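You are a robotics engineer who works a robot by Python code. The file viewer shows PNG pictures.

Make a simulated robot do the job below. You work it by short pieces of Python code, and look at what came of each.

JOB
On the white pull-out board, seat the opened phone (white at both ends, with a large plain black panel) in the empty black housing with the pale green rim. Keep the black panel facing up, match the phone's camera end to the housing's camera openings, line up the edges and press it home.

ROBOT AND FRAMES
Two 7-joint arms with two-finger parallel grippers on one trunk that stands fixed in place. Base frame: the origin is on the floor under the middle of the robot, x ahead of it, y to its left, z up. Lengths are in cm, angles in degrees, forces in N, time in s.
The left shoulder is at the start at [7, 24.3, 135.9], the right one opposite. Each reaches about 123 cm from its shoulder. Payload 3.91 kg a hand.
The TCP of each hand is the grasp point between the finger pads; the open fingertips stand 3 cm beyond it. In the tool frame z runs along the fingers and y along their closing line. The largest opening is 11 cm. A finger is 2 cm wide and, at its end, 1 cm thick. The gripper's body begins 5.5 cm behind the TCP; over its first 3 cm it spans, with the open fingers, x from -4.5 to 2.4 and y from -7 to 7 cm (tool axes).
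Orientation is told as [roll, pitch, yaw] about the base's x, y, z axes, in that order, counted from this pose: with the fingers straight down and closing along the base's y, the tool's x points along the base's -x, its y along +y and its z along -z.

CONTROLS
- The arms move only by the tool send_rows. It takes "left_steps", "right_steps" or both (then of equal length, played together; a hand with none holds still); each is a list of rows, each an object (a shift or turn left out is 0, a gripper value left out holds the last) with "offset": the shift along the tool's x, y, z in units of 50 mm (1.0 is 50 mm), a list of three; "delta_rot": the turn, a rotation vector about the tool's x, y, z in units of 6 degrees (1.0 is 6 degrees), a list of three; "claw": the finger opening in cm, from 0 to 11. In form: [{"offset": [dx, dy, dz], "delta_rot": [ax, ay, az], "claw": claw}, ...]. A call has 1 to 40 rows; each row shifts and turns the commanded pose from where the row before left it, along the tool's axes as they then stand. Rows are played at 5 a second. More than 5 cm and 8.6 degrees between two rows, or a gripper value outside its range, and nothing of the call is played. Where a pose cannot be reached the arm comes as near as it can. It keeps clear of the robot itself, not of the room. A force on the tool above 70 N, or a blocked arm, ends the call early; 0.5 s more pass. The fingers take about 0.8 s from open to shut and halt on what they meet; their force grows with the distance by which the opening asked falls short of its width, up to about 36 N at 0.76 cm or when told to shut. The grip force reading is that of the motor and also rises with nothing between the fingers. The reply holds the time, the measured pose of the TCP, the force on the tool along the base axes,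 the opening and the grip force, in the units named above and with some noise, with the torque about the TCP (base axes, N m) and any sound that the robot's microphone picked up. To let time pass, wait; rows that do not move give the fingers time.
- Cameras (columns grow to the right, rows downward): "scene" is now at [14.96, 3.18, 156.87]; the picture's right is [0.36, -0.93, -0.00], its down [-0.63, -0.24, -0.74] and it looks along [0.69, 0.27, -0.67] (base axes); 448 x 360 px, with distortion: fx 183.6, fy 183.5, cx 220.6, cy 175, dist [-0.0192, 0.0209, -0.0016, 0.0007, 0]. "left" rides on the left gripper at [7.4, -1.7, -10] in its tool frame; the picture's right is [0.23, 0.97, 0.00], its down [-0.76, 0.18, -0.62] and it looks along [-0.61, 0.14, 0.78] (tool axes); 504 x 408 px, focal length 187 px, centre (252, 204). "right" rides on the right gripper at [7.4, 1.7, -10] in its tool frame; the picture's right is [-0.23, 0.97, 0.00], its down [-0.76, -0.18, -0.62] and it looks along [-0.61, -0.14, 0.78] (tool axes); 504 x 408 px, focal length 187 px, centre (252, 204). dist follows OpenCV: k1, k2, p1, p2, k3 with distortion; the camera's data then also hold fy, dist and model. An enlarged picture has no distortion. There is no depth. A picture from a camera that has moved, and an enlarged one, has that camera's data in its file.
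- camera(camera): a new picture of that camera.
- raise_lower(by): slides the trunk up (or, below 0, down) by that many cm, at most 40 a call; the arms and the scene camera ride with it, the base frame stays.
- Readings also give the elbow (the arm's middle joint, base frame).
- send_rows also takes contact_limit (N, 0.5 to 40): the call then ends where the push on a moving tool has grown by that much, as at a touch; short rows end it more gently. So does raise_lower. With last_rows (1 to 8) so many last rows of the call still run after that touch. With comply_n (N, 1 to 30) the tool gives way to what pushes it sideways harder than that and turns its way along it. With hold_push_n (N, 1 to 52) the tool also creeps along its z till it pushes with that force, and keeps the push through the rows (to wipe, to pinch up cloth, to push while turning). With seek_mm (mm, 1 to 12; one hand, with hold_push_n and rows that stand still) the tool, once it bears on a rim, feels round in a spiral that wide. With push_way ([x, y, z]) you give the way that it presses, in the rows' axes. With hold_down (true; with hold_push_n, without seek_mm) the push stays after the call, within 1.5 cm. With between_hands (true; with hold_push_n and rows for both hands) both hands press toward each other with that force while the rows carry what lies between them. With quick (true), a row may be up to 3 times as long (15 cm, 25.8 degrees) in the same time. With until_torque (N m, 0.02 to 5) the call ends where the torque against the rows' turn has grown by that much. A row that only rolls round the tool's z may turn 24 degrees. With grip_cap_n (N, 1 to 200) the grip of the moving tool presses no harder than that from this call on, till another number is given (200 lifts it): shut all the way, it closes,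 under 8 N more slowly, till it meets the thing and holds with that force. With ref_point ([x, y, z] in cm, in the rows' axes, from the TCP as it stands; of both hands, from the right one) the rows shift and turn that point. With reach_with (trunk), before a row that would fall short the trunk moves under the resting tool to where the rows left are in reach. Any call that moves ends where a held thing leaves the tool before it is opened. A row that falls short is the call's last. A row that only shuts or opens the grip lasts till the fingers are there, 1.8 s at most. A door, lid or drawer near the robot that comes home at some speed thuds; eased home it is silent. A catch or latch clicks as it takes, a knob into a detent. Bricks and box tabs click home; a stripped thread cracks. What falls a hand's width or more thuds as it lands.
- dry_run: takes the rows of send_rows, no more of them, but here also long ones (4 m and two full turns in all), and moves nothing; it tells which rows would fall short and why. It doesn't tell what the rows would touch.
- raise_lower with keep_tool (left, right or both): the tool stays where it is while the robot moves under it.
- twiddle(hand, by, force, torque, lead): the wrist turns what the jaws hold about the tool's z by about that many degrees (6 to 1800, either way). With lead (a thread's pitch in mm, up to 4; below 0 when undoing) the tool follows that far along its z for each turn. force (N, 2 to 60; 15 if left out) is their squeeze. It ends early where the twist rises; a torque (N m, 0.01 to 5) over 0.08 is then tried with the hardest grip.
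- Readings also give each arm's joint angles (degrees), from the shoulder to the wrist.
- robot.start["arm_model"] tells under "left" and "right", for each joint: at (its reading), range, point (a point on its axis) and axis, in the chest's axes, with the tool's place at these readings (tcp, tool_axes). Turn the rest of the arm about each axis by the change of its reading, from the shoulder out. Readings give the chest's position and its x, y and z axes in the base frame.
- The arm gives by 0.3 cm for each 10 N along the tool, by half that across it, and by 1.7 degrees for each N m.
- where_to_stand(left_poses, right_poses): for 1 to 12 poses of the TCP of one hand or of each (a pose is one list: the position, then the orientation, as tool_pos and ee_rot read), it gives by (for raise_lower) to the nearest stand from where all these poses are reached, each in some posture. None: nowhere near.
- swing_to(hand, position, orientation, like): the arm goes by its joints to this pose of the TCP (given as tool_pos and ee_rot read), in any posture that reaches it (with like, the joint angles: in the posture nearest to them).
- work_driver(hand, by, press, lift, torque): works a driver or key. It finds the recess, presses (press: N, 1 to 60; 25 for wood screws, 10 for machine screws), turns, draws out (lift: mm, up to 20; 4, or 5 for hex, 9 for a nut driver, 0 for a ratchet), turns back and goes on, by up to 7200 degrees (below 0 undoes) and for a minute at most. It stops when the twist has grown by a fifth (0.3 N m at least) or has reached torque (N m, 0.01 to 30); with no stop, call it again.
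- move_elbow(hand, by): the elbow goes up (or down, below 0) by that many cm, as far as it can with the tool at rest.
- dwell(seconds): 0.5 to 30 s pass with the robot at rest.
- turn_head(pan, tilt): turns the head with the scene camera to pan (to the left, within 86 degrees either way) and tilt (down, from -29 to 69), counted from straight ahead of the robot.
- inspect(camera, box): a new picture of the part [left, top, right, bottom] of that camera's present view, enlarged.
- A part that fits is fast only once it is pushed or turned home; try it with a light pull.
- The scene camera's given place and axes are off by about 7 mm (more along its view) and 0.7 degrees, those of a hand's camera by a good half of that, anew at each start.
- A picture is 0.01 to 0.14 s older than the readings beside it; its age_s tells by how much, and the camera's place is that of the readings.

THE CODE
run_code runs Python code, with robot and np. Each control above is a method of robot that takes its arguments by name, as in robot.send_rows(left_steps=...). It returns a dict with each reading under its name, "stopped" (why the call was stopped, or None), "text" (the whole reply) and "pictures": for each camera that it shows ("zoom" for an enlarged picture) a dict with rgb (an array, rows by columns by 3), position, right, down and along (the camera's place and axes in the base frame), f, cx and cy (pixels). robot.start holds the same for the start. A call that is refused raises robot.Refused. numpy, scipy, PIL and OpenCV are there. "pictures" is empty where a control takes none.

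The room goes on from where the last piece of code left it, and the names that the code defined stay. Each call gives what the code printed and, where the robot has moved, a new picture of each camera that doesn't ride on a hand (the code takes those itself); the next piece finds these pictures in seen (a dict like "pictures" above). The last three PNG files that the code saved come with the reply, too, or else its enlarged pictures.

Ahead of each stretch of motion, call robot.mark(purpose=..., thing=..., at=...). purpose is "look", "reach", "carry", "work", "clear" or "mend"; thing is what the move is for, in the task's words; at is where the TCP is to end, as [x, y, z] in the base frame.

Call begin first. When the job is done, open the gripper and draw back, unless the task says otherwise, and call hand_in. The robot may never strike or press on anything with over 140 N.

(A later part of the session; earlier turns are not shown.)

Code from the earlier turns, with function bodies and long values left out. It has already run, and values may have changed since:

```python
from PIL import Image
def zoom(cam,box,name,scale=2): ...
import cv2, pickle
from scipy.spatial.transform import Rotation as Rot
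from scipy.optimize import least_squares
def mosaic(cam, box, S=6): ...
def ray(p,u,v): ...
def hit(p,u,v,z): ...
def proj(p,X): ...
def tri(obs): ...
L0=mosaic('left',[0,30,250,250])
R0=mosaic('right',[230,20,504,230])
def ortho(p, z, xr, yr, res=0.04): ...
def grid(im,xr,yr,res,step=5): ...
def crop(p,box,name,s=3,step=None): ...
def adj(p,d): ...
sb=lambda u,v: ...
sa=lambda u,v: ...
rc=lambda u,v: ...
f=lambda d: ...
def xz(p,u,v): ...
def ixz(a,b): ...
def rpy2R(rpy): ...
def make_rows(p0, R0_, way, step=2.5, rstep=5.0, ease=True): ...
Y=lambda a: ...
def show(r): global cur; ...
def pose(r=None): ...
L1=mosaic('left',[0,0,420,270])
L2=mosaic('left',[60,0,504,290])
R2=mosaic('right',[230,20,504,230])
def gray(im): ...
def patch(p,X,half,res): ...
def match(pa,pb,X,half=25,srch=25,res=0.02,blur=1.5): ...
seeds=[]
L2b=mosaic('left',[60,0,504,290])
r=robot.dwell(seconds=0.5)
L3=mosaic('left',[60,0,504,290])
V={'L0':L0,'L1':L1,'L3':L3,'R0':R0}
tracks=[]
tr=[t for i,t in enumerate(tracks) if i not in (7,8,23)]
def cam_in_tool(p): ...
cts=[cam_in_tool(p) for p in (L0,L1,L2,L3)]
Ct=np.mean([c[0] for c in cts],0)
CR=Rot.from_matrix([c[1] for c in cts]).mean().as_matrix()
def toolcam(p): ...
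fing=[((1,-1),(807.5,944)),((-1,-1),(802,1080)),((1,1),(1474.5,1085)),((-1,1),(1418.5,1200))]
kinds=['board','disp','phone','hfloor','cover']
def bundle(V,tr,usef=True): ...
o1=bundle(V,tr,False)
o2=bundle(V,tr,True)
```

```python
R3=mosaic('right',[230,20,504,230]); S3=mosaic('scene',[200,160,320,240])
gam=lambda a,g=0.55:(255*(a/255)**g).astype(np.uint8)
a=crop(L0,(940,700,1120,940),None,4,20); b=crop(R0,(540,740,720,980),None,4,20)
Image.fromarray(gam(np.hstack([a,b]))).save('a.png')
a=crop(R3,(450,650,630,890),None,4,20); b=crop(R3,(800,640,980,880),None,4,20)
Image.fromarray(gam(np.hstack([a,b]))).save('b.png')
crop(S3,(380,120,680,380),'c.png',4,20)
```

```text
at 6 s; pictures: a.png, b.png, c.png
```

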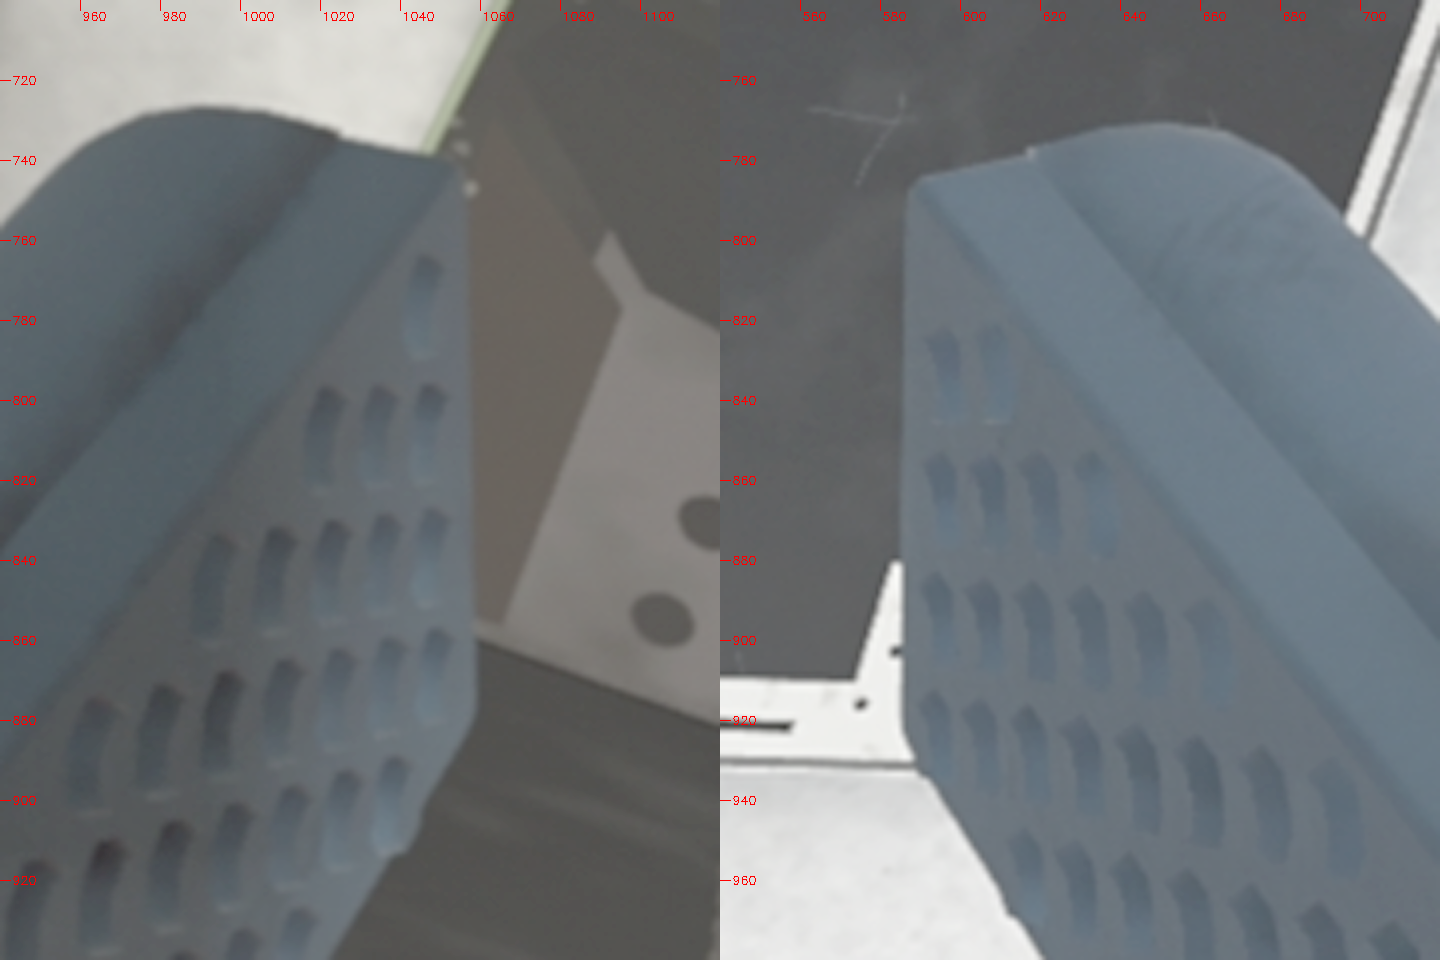

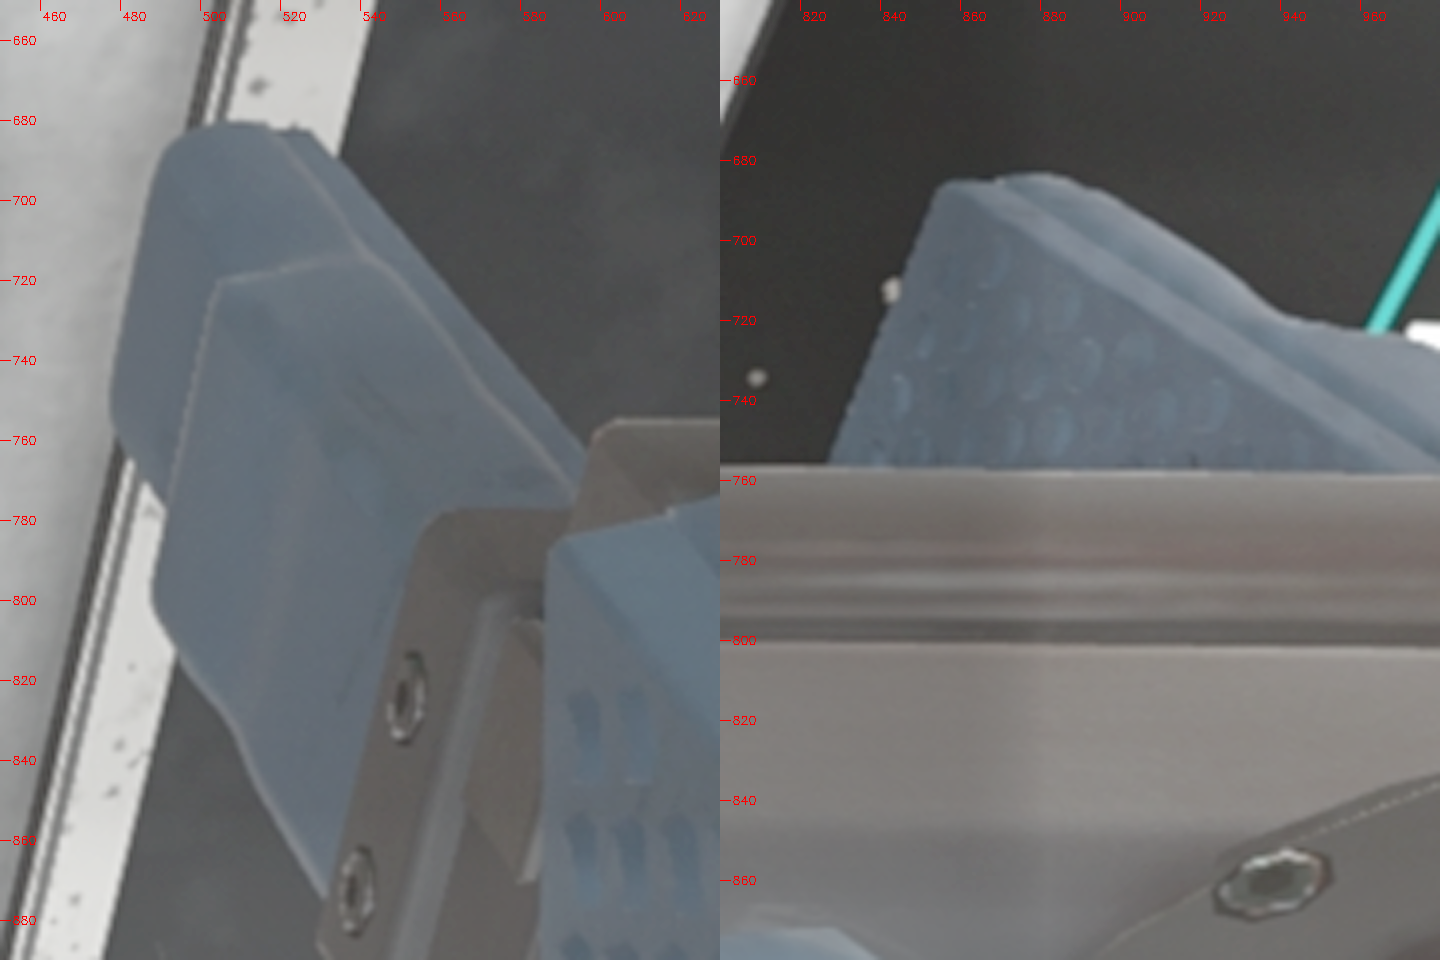

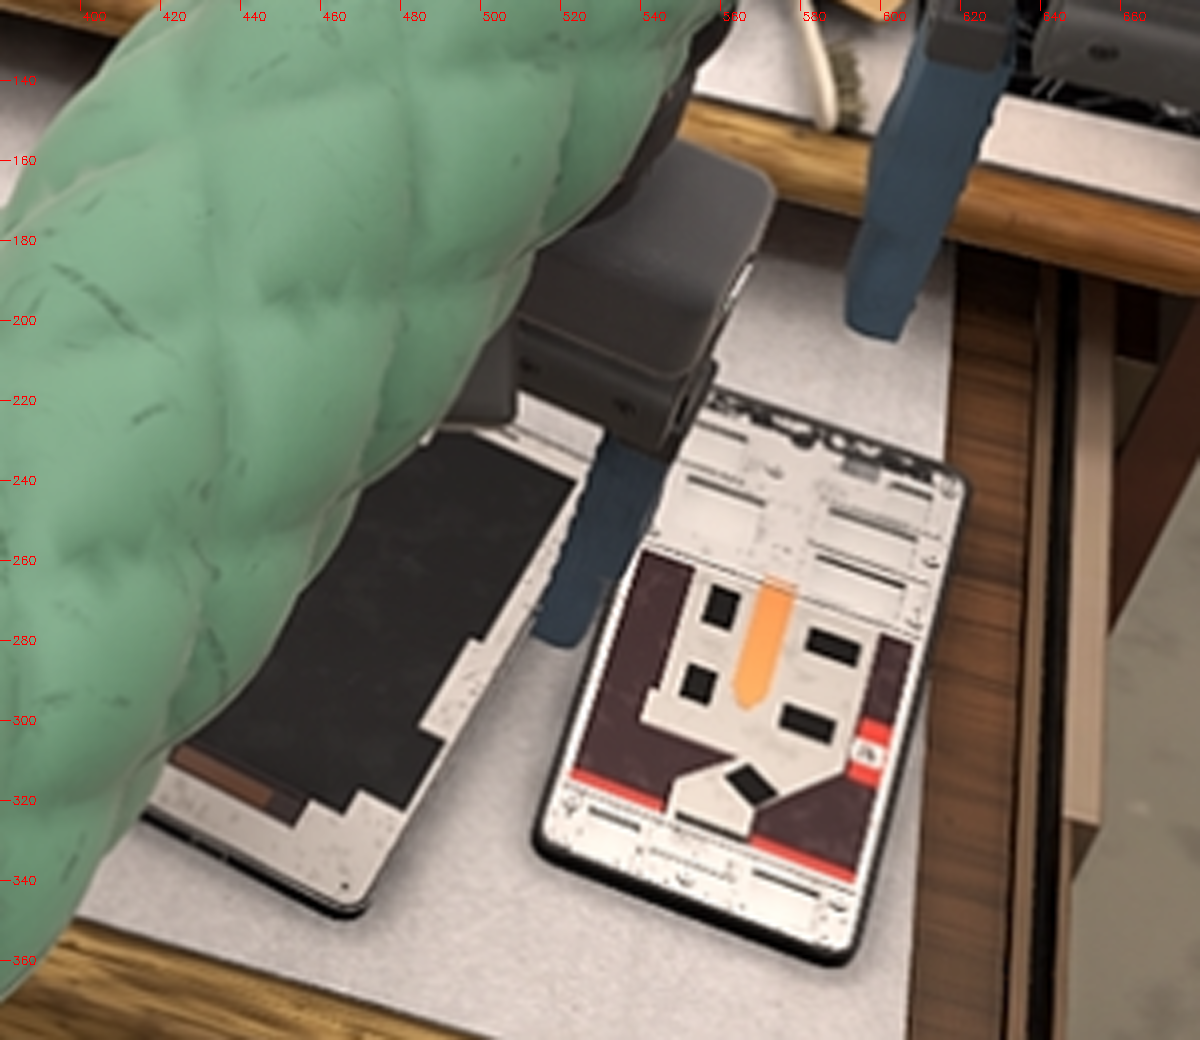

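```python
print('L0 finger',hit(toolcam(L0),1056,740.5,3).round(3),hit(toolcam(L0),1059,880,3).round(3))
R0['tcp']=(np.array(robot.start['right_tool_pos']),rpy2R(robot.start['right_ee_rot']))
q=dict(R0); q['position']=np.array([7.4,1.7,-10.03]); q['R']=cam_in_tool(R0)[1]
print('R0 finger',hit(q,587.5,785,3).round(3),hit(q,585.5,926,3).round(3))
V2=dict(V); V2['R3']=R3
tr2=[]
for kind,o,X in tr:
    o=dict(o)
    if 'R0' in o:
        m=match(R0,R3,hit(R0,*o['R0'],X[2]),srch=10)
        if m and m[1]>0.96: o['R3']=m[0]
    tr2.append((kind,o,X))
for uf in (False,True):
    o=bundle(V2,tr2,uf); c=o[-1]
    a=tri([(c['L3'],807.5,944),(c['R3'],527,682.5)]); b=tri([(c['L3'],1474.5,1085),(c['R3'],855,685)])
    print(a[0].round(3),np.round(a[1],3),b[0].round(3),np.round(b[1],3),'tip over board',a[0][2]-o[3][0], 'span',np.linalg.norm(a[0]-hit(c['L3'],1474.5,1085,a[0][2])))
```

```text
L0 finger [ 0.643 -5.891  3.   ] [-1.364 -5.889  3.   ]
R0 finger [0.821 5.872 3.   ] [-1.177  5.881  3.   ]
dl [ 0.629 -0.062  0.189 -0.281  0.32  -0.266] dr [ 0.071  0.11  -0.127 -0.015 -0.087  0.008] 
pv [[ 0.003 -0.003 -0.011  0.002 -0.019 -0.046]
 [-0.005  0.001  0.082  0.024  0.003  0.008]
 [ 0.003  0.002 -0.01  -0.037  0.022  0.023]
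 [-0.054  0.01  -0.001 -0.021 -0.008 -0.033]
 [ 0.068 -0.009  0.     0.02   0.006  0.033]] 
z [72.175 72.371 72.773 72.416 72.322] w 0.7 rms 0.45
[88.265 -6.813 76.393] [0.005 0.005] [90.272  1.525 76.44 ] [0.015 0.015] tip over board 4.217694750376424 span 8.613197837987753
dl [ 0.139 -0.417  0.531 -0.271  0.218 -0.179] dr [-0.368 -0.177  0.261 -0.004 -0.192  0.088] 
pv [[ 0.012 -0.023 -0.009  0.019 -0.009 -0.037]
 [-0.013  0.028  0.132 -0.    -0.001  0.004]
 [ 0.006  0.001 -0.014 -0.034  0.027  0.022]
 [-0.081  0.009  0.001 -0.021 -0.008 -0.031]
 [ 0.042 -0.01   0.001  0.021  0.004  0.035]] 
z [71.689 71.887 72.294 71.926 71.831] w 0.957 rms 0.57
[88.178 -7.314 75.913] [0.005 0.005] [90.203  1.016 75.956] [0.014 0.014] tip over board 4.223979962066153 span 8.606328519702226
at 6 s; pictures: none, as the robot has not moved
```

```python
BA=o; dl=BA[0]; C=BA[-1]; zB,zD,zP,zF,zC=BA[3]
def oview(p,c,yaw,z,hx,hy,res=0.02):
    # object-aligned top view: up = object's +x, left = object's +y
    xs=np.arange(hx[1],hx[0],-res)-res/2; ys=np.arange(hy[1],hy[0],-res)-res/2
    A,B=np.meshgrid(xs,ys,indexing='ij'); a=np.radians(yaw)
    X=np.stack([c[0]+A*np.cos(a)-B*np.sin(a),c[1]+A*np.sin(a)+B*np.cos(a),np.full_like(A,z)],-1)
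    uv=proj(p,X).astype(np.float32)-0.5
    return cv2.remap(p['rgb'],uv[...,0],uv[...,1],cv2.INTER_CUBIC)
def ticks(im,hx,hy,res,step=1):
    im=im.copy()
    for x in np.arange(np.ceil(hx[0]/step)*step,hx[1],step):
        r=int(round((hx[1]-x)/res)); cv2.line(im,(0,r),(10,r),(255,0,0),1); cv2.putText(im,f'{x:.3g}',(12,r+4),0,0.4,(255,0,0),1)
    for y in np.arange(np.ceil(hy[0]/step)*step,hy[1],step):
        c=int(round((hy[1]-y)/res)); cv2.line(im,(c,0),(c,10),(255,0,0),1); cv2.putText(im,f'{y:.3g}',(c-5,22),0,0.4,(255,0,0),1)
    return im
hx,hy=(-9,9),(-5,5)
ims=[ticks(oview(C['L3'],(90.4,-3.7),-14,zP,hx,(-7,7)),hx,(-7,7),.02)]+[ticks(oview(C[k],(92.4,26.7),-13,zB+0.85,hx,hy),hx,hy,.02) for k in('L1','L0')]
Image.fromarray(gam(np.hstack(ims),0.7)).save('a.png')
crop(L3,(2280,1040,2664,1460),'b.png',3,20)
crop(L1,(0,900,330,1340),'c.png',3,20)
```

```text
at 6 s; pictures: a.png, b.png, c.png
```

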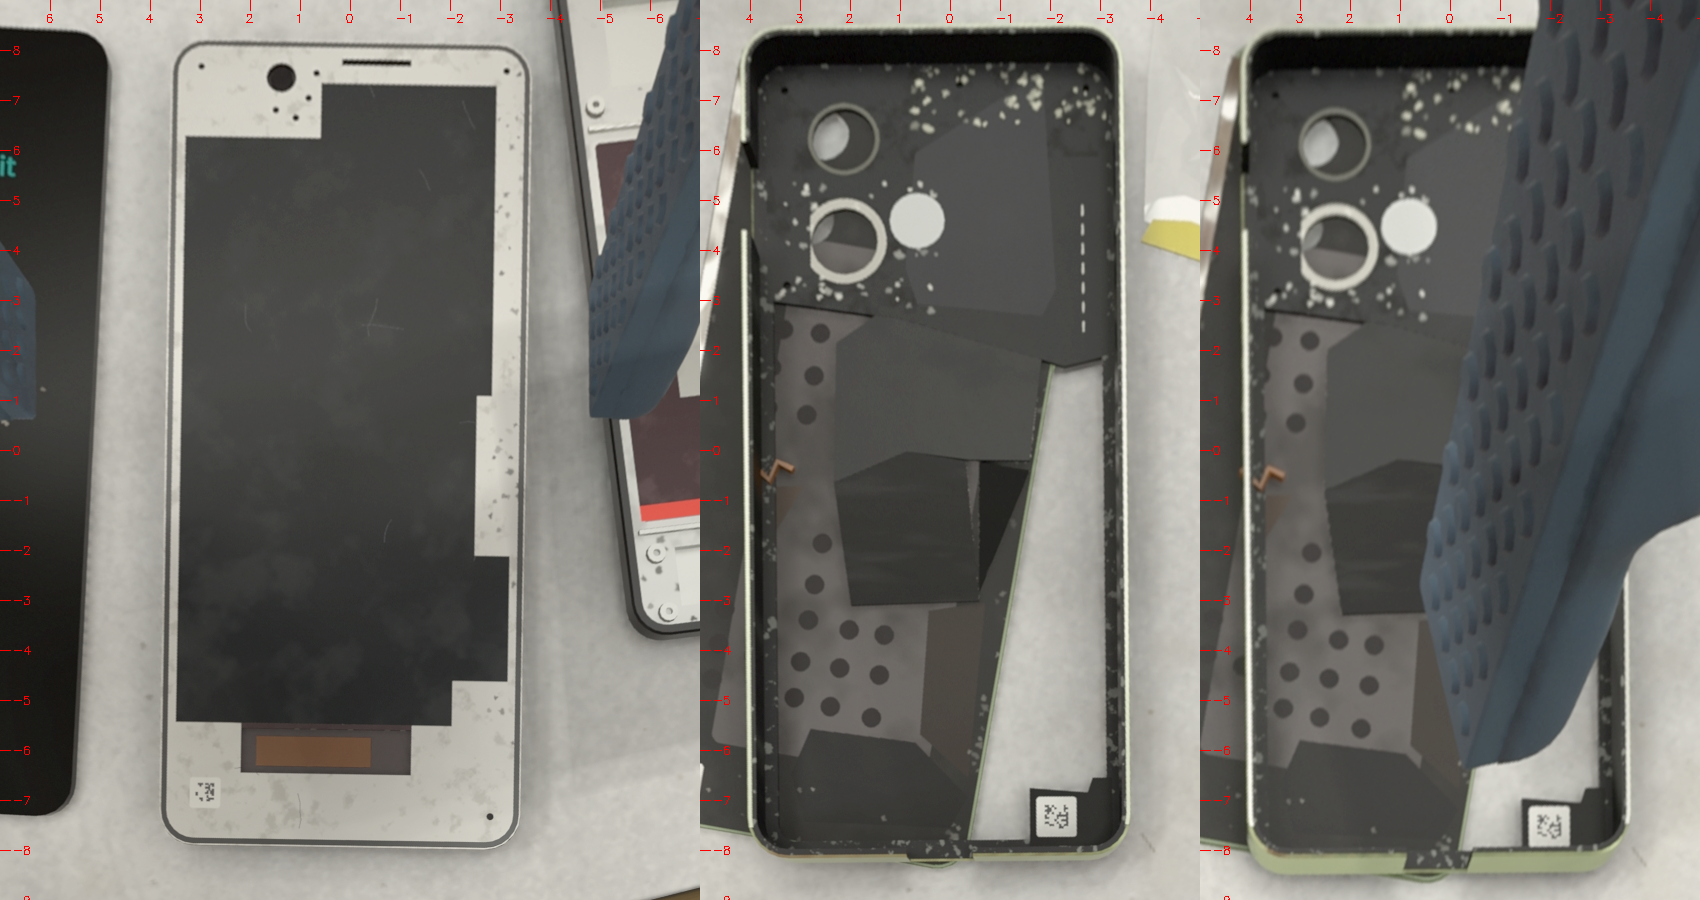

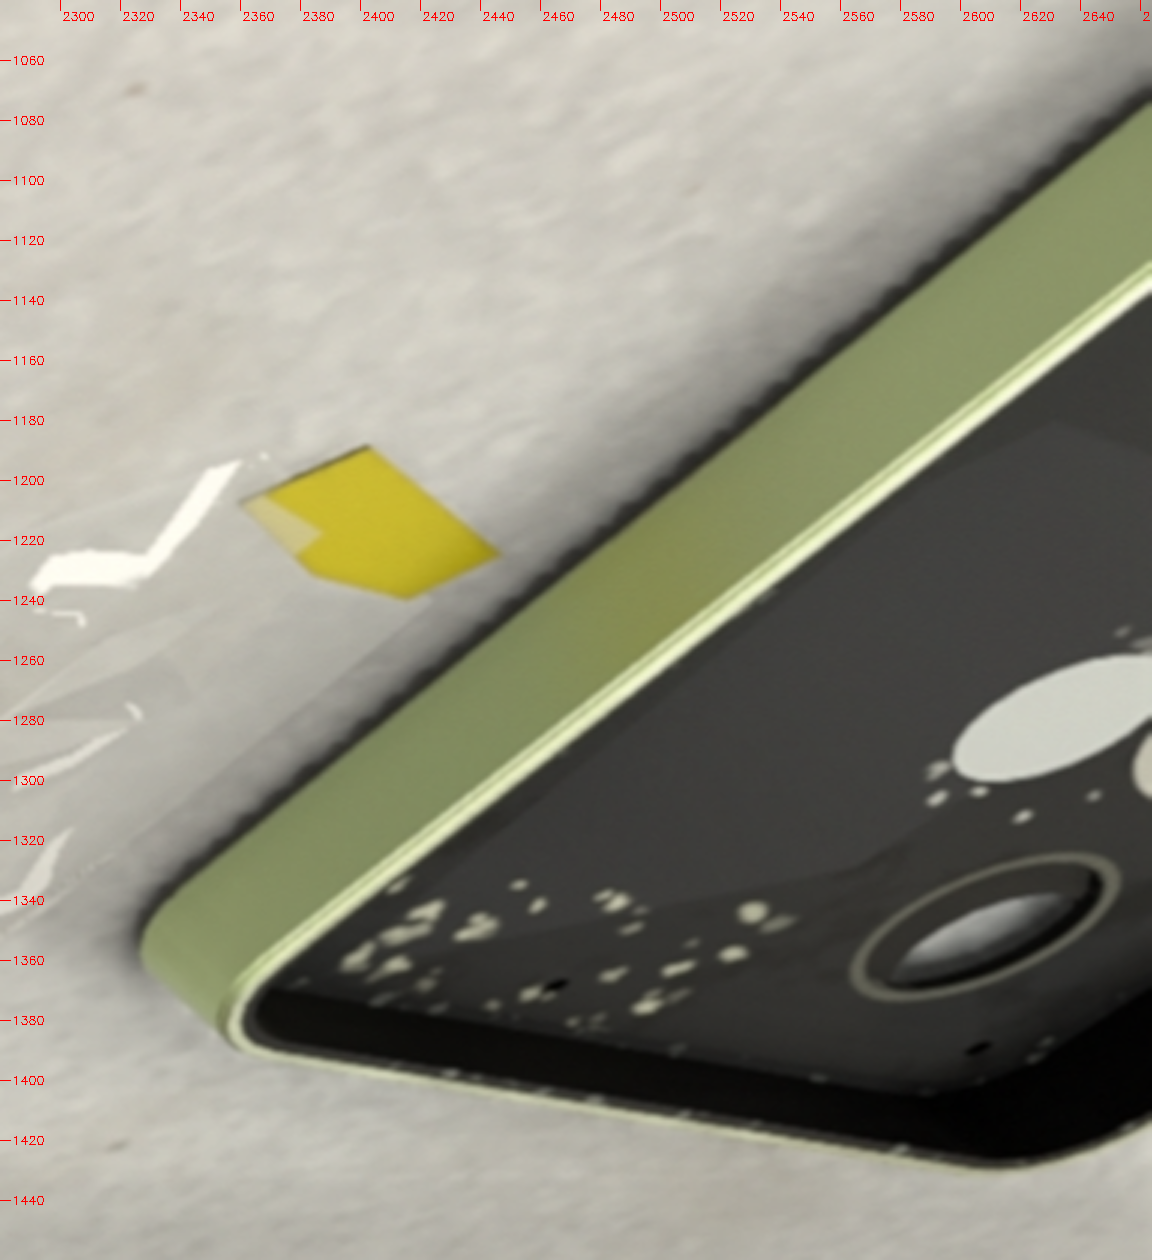

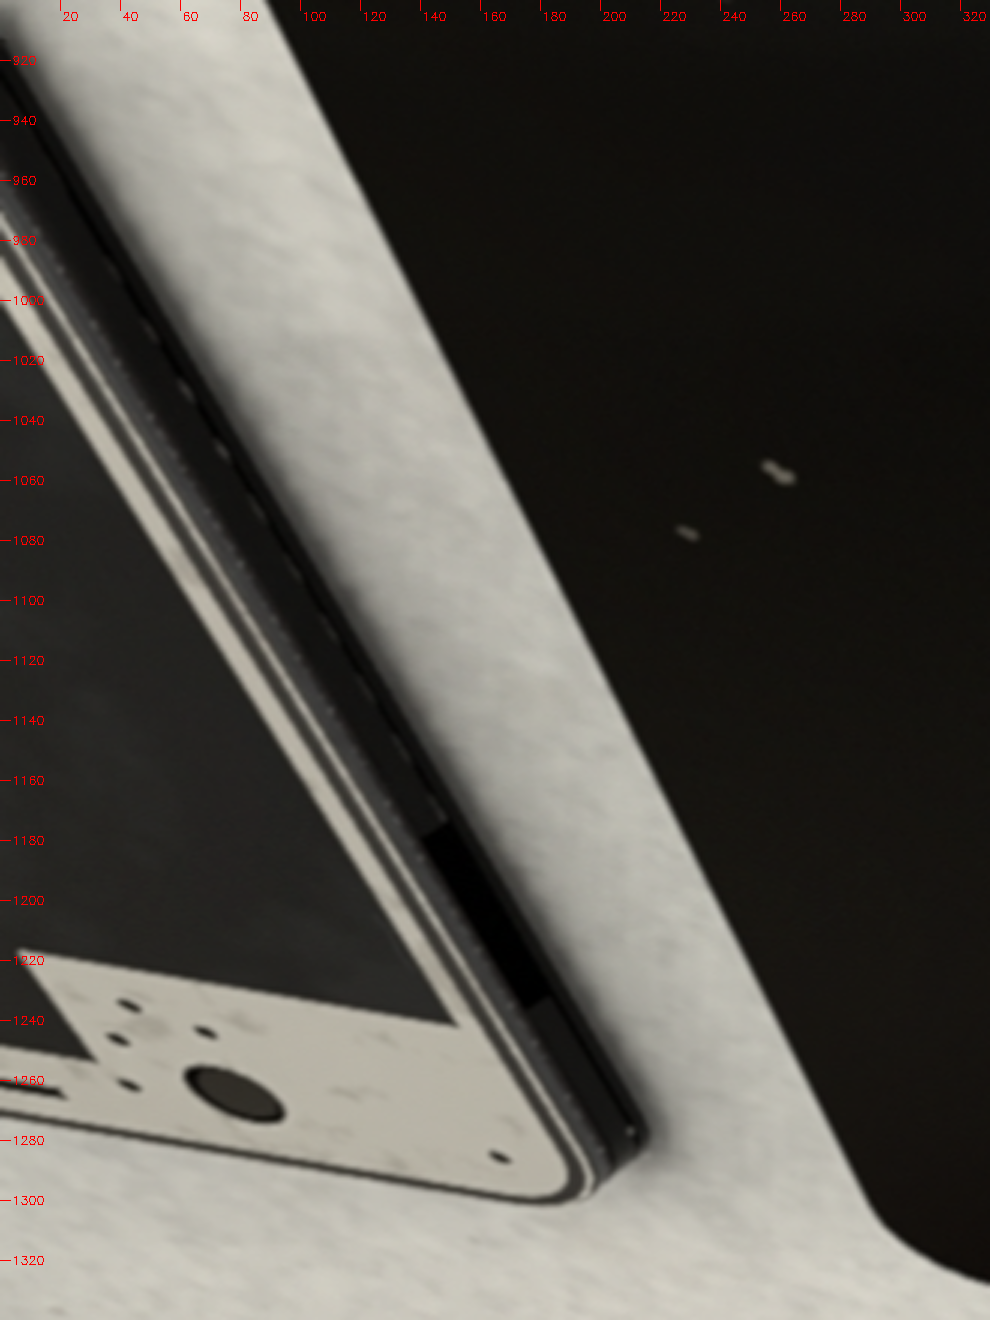

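```python
from scipy.ndimage import map_coordinates, gaussian_filter1d
def o2w(c,yaw,a,b,z):
    t=np.radians(yaw); a,b=np.broadcast_arrays(np.asarray(a,float),np.asarray(b,float))
    return np.stack([c[0]+a*np.cos(t)-b*np.sin(t),c[1]+a*np.sin(t)+b*np.cos(t),np.zeros_like(a)+z],-1)
def prof(p,c,yaw,z,side,st,t,wid=0.4):
    if 'g' not in p: p['g']=gray(p['rgb'])
    S_,T_=np.meshgrid(st+np.linspace(-wid,wid,21),t,indexing='ij')
    a,b={'L':(S_,T_),'R':(S_,-T_),'F':(T_,S_),'N':(-T_,S_)}[side]
    uv=proj(p,o2w(c,yaw,a,b,z))-0.5
    return map_coordinates(p['g'],[uv[...,1],uv[...,0]],order=1).mean(0)
def edge(pr,t,sign,lo,hi):
    d=sign*gaussian_filter1d(pr,2,order=1); m=(t>=lo)&(t<=hi); i=np.where(m)[0][d[m].argmax()]
    if 0<i<len(t)-1: return t[i]+(t[1]-t[0])*np.clip(0.5*(d[i-1]-d[i+1])/(d[i-1]-2*d[i]+d[i+1]),-1,1)
    return t[i]
def plotprofs(items,name):
    W,H=420,260; ims=[]
    for title,t,prs in items:
        im=np.full((H,W,3),255,np.uint8)
        for x in np.arange(np.ceil(t[0]*10)/10,t[-1],0.1):
            c=int((x-t[0])/(t[-1]-t[0])*W); cv2.line(im,(c,0),(c,H),(220,220,220),1); cv2.putText(im,f'{x:.1f}',(c-10,H-4),0,0.35,(0,0,0),1)
        for k,pr in enumerate(prs):
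            q=np.stack([(t-t[0])/(t[-1]-t[0])*W,H-1-pr],-1).astype(np.int32); cv2.polylines(im,[q],False,[(255,0,0),(0,150,0),(0,0,255),(0,0,0),(200,0,200),(0,180,180)][k%6],1)
        cv2.putText(im,title,(4,14),0,0.5,(0,0,0),1); cv2.rectangle(im,(0,0),(W-1,H-1),(0,0,0),1); ims.append(im)
    while len(ims)%4: ims.append(np.full((H,W,3),255,np.uint8))
    Image.fromarray(np.vstack([np.hstack(ims[i:i+4]) for i in range(0,len(ims),4)])).save(name)
pc=o2w((90.4,-3.7),-14,0.11,0.07,0)[:2]; pyaw=-14.9
hc=o2w((92.4,26.7),-13,0.15,0.31,0)[:2]; hyaw=-12.5; zH=zB+0.85
ty=np.arange(3.1,4.1,0.005); tx=np.arange(7.6,8.6,0.005)
it=[]
for nm,k,c,yw,z in [('ph','L3',pc,pyaw,zP),('ph','R0',pc,pyaw,zP),('ho','L1',hc,hyaw,zH),('ho','L0',hc,hyaw,zH),('ho','L3',hc,hyaw,zH)]:
    for sd in 'LRFN':
        t=ty if sd in 'LR' else tx; sts=[-6.5,-2,3,6.9] if sd in 'LR' else [-2.2,-1.3,1.4,2.2]
        it.append((f'{nm} {k} {sd}',t,[prof(C[k],c,yw,z,sd,s_,t) for s_ in sts]))
plotprofs(it,'a.png')
```

```text
at 6 s; pictures: a.png
```

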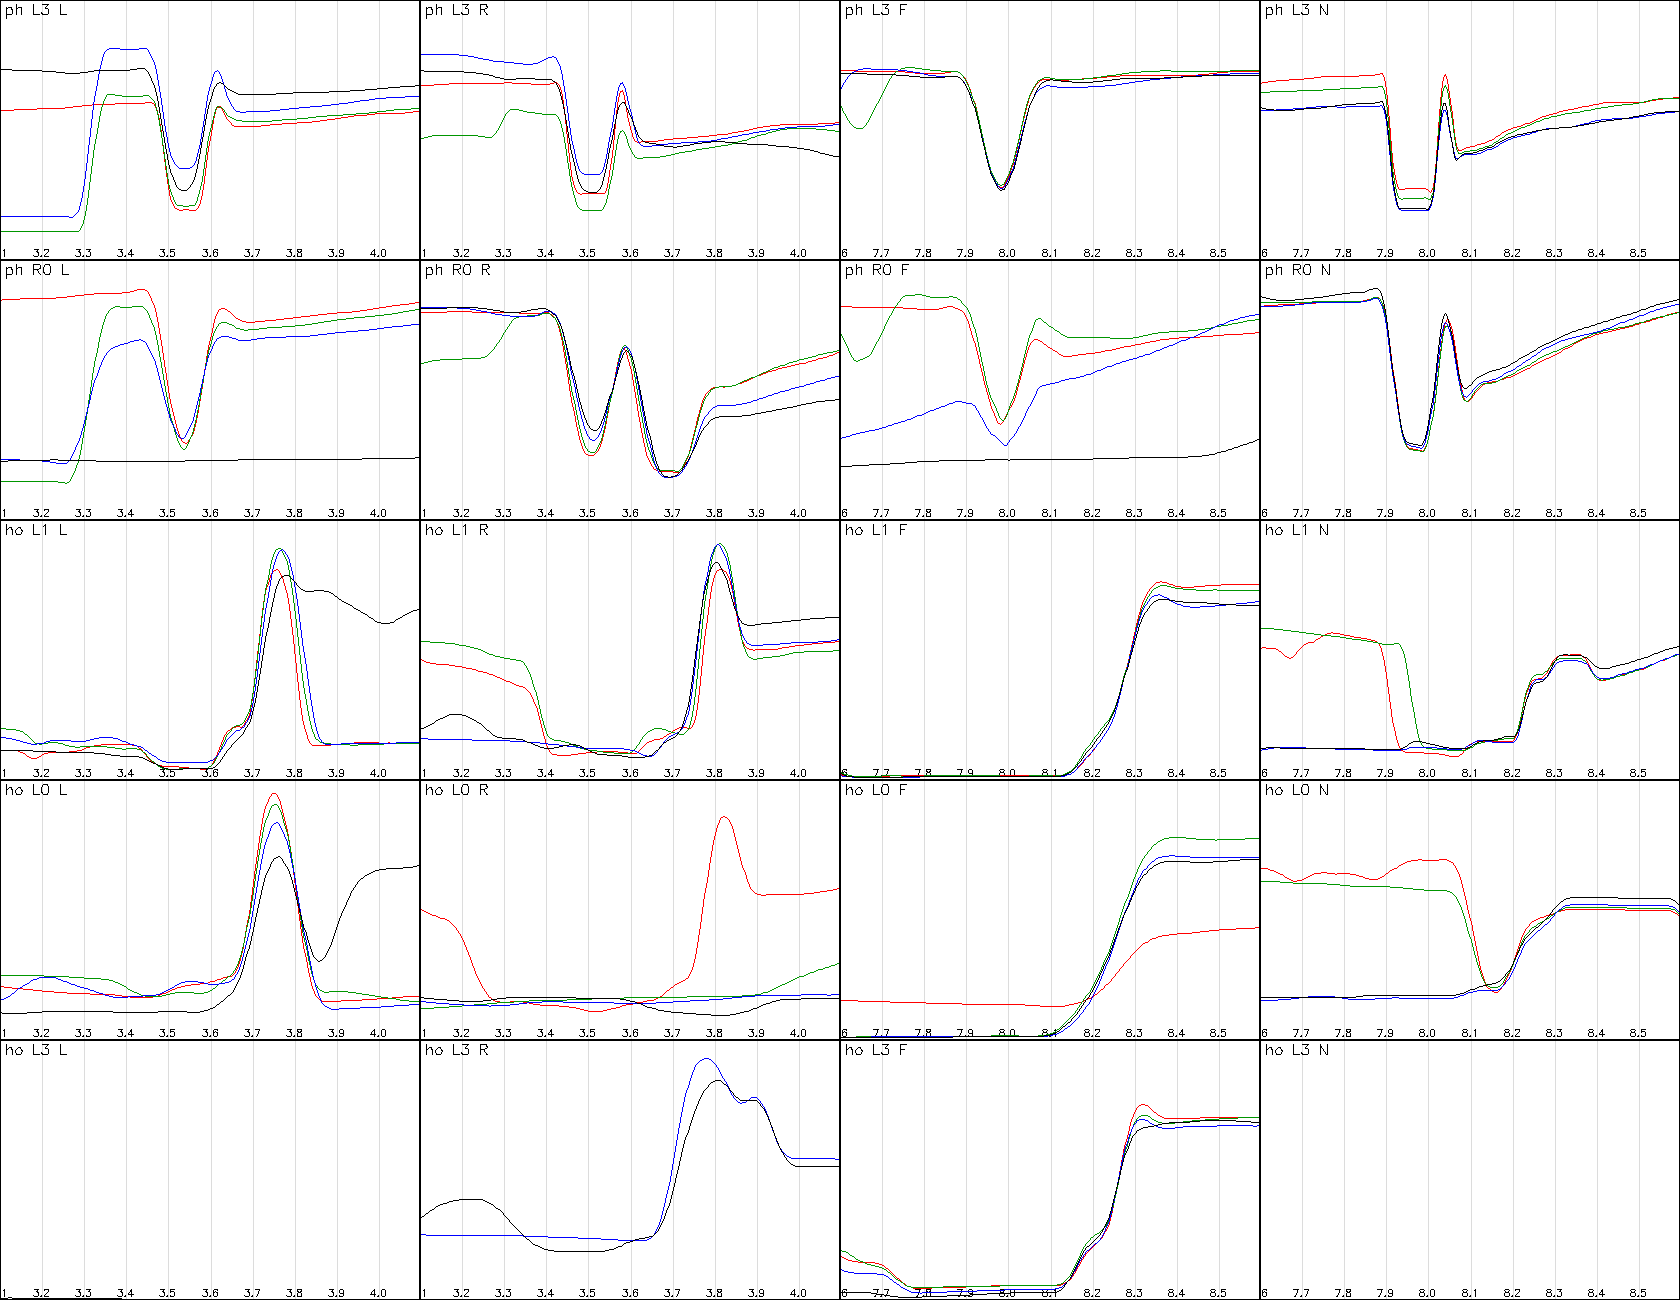

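```python
pc=o2w(pc,pyaw,0.008,0.017,0)[:2]; pyaw=-14.93
hc=o2w(hc,hyaw,0.03,-0.025,0)[:2]; hyaw=-12.46; zH=zB+0.86
def toolpose(p):
    R=p['R']@CR.T; return p['position']-R@Ct,R
def R2rpy(R): return Rot.from_matrix(R@np.diag([-1.,1,-1])).as_euler('xyz',degrees=True)
print(pc,hc,toolpose(L3)[0],R2rpy(toolpose(L3)[1]))
hx,hy=(-3,3),(-6.5,6.5)
ims=[ticks(oview(C[k],pc,pyaw,z,hx,hy,0.01),hx,hy,.01,0.5) for k,z in[('L3',zP),('R0',zP)]]
Image.fromarray(np.vstack(ims)).save('a.png')
```

```text
[90.53576933 -3.64431938] [92.63976823 26.93741147] [89.99795177 -3.3931048  79.1348504 ] [  0.12356072  -0.18898821 -13.9318729 ]
at 6 s; pictures: a.png
```

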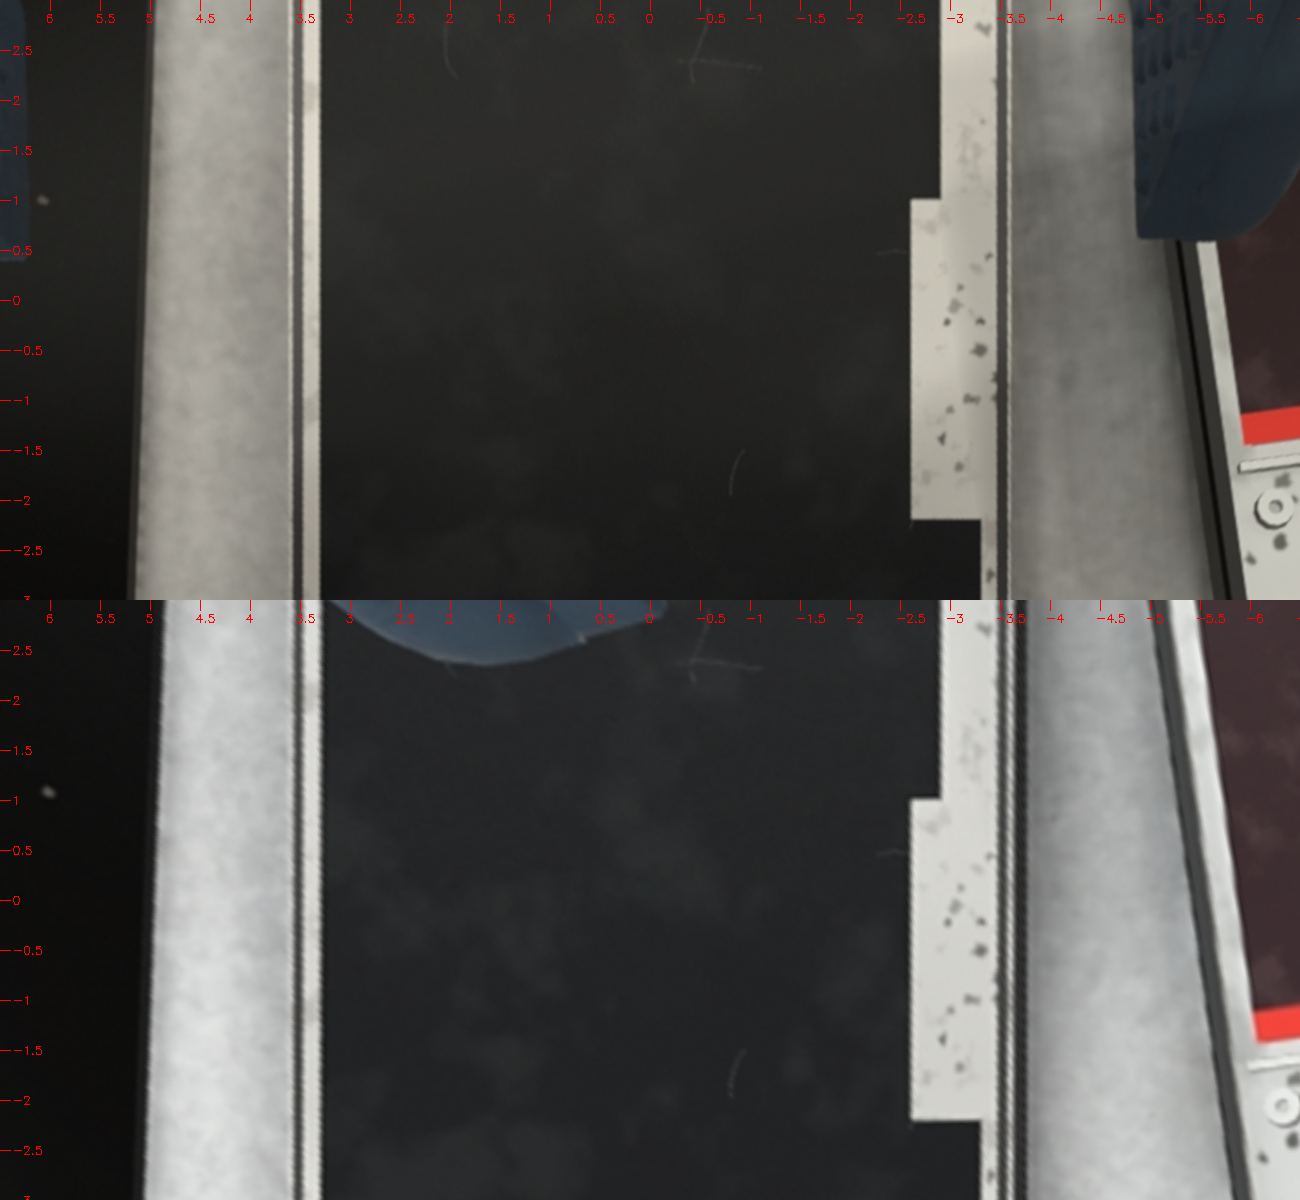

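```python
g=o2w(pc,pyaw,-0.15,0,75.8)
robot.mark(purpose='reach',thing='opened phone',at=[float(g[0]),float(g[1]),75.2])
t,R=toolpose(L3)
rows=make_rows(t,R,[(g,Y(pyaw),7.8)],step=0.9)
r=robot.send_rows(left_steps=rows+[{}]); show(r)
L4=mosaic('left',[120,0,420,270]); L4['tcp']=pose(); t,R=toolpose(L4); print(g,t,R2rpy(R))
def relocate(p,refs,srch=25,thr=0.9,verbose=True):
    # refs: list of (calibrated view, world point); gives p with its pose fitted to them
    q=adj(p,dl); obs=[]
    for v,X in refs:
        m=match(v,q,X,srch=srch)
        if m and m[1]>thr: obs.append((X,m[0]))
    f=lambda d:np.r_[np.concatenate([(proj(adj(q,d),X)-uv)/0.6 for X,uv in obs]),d[:3]/0.1,d[3:]/0.08]
    s=least_squares(f,np.zeros(6),loss='soft_l1')
    if verbose: print('relocate',len(obs),s.x.round(3),'rms px',(0.6*np.sqrt(np.mean(s.fun[:-6]**2))).round(2))
    return adj(q,s.x)
def tool_of(q):
    # tool pose from a calibrated camera
    R_=q['R']@Rot.from_rotvec(np.radians(dl[3:])).as_matrix().T
    return toolpose(dict(R=R_,position=q['position']-R_@dl[:3]))
W=[(kind,o_,np.r_[xy,BA[3][kinds.index(kind)]]) for (kind,o_,X),xy in zip(tr2,BA[5])]
refsP=[(C['L3'],X) for kind,o_,X in W if 'L3' in o_]
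c4=relocate(L4,refsP); t,R=tool_of(c4); print(t,R2rpy(R))
hx,hy=(-3,3),(-6.5,6.5)
Image.fromarray(gam(ticks(oview(c4,pc,pyaw,zB+t[2]-(79.13-4.25),hx,hy,0.01),hx,hy,.01,0.5),0.7)).save('a.png')
R4=mosaic('right',[270,70,400,190]); Image.fromarray(R4['rgb']).save('b.png')
```

```text
clock: 7.8
left_tool_pos: [90.34, -3.5, 75.93]
left_ee_rot: [-0.2, 0.2, -15.0]
left_contact_force: [0.4, -0.6, 0.0]
left_torque: [-0.01, 0.02, 0.02]
left_finger_gap: 7.81
left_grip_force: 0.1
left_joint angles: [37.6, -10.4, -16.8, 55.4, 2.3, -93.5, 4.7]
left_elbow: [42.18, 13.14, 95.68]
left joints allow a turn about the tool's z of: [200.0, -30.0]
chest position: [1.46, -0.35, 135.86]
[90.39083313 -3.60567356 75.8       ] [90.31367696 -3.49657254 75.82363627] [ -0.02407844   0.01712726 -14.96426906]
relocate 21 [-0.073  0.092  0.005 -0.066 -0.063 -0.071] rms px 0.3
[90.39715186 -3.58500733 75.88649003] [ -0.09928098  -0.06870088 -14.94826077]
at 8 s; pictures: scene, a.png, b.png
```

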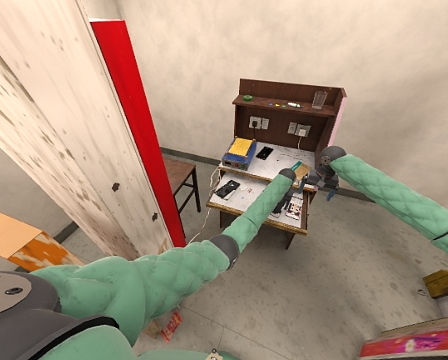

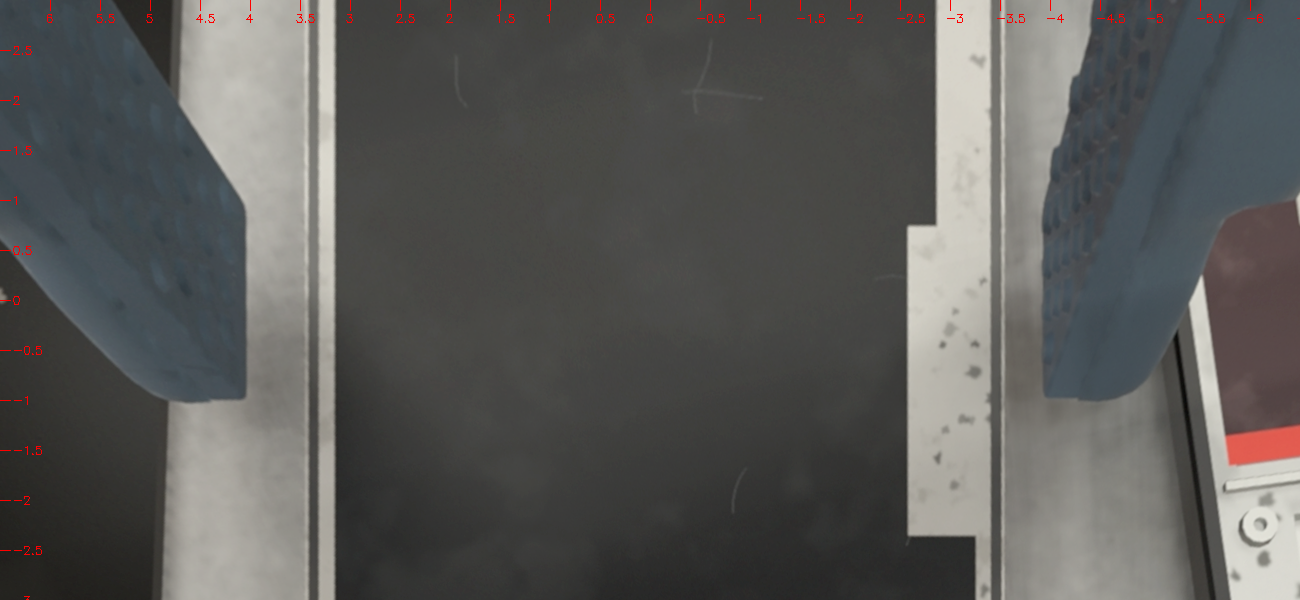

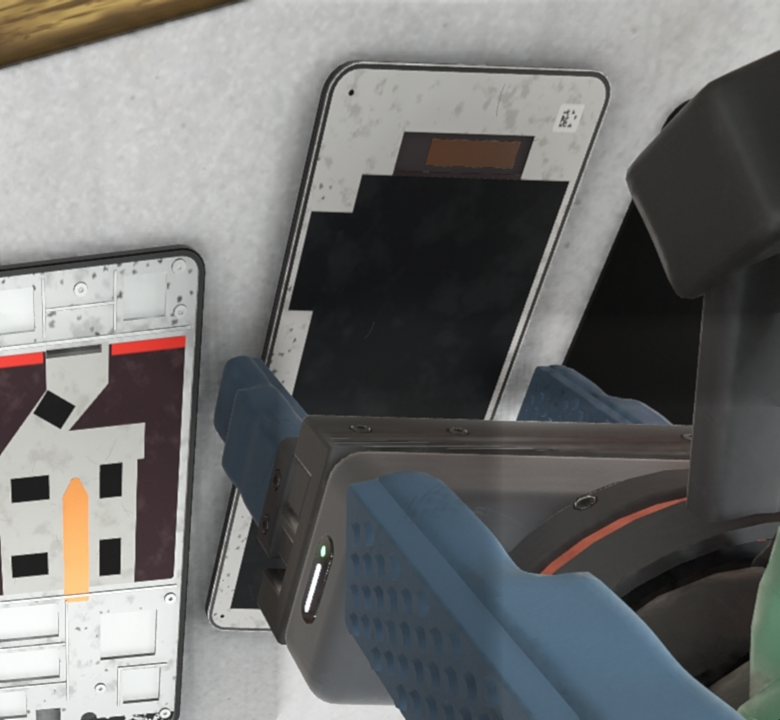

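```python
rows=[{'offset':[0,-0.004,0.3/5]}]*2+[{'offset':[0,0,0.08/5]}]*11
r=robot.send_rows(left_steps=rows,contact_limit=2.5); show(r)
L5=mosaic('left',[120,0,420,270]); L5['tcp']=pose(); t,R=toolpose(L5); print(t,R2rpy(R))
c5=relocate(L5,refsP); t,R=tool_of(c5); print(t,R2rpy(R))
Image.fromarray(gam(ticks(oview(c5,pc,pyaw,zB,hx,hy,0.01),hx,hy,.01,0.5),0.7)).save('a.png')
R5=mosaic('right',[270,70,400,190]); Image.fromarray(R5['rgb']).save('b.png')
```

```text
clock: 10.1
left_tool_pos: [90.38, -3.74, 75.06]
left_ee_rot: [-0.1, 0.2, -15.0]
left_contact_force: [0.1, 0.6, -0.7]
left_torque: [-0.01, 0.0, 0.0]
left_finger_gap: 7.81
left_grip_force: 0.1
left_joint angles: [37.7, -10.5, -16.8, 54.3, 2.2, -92.4, 4.8]
left_elbow: [42.48, 13.11, 96.42]
left joints allow a turn about the tool's z of: [200.0, -40.0]
chest position: [1.46, -0.35, 135.86]
stopped in row 9 (left hand): the force on the tool changed by as much as was asked; the commanded pose now lies on the row's line, as far along as the tool got
STOPPED stopped in row 9 (left hand): the force on the tool changed by as much as was asked; the commanded pose now lies on the row's line, as far along as the tool got
[90.44321872 -3.69282179 74.94101438] [ -0.04581101  -0.04498477 -14.96244274]
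relocate 17 [ 0.012 -0.032 -0.03   0.013  0.038 -0.009] rms px 0.48
[90.39832454 -3.67156062 74.94256449] [ -0.02556778  -0.02684923 -14.93168195]
at 10 s; pictures: scene, a.png, b.png
```

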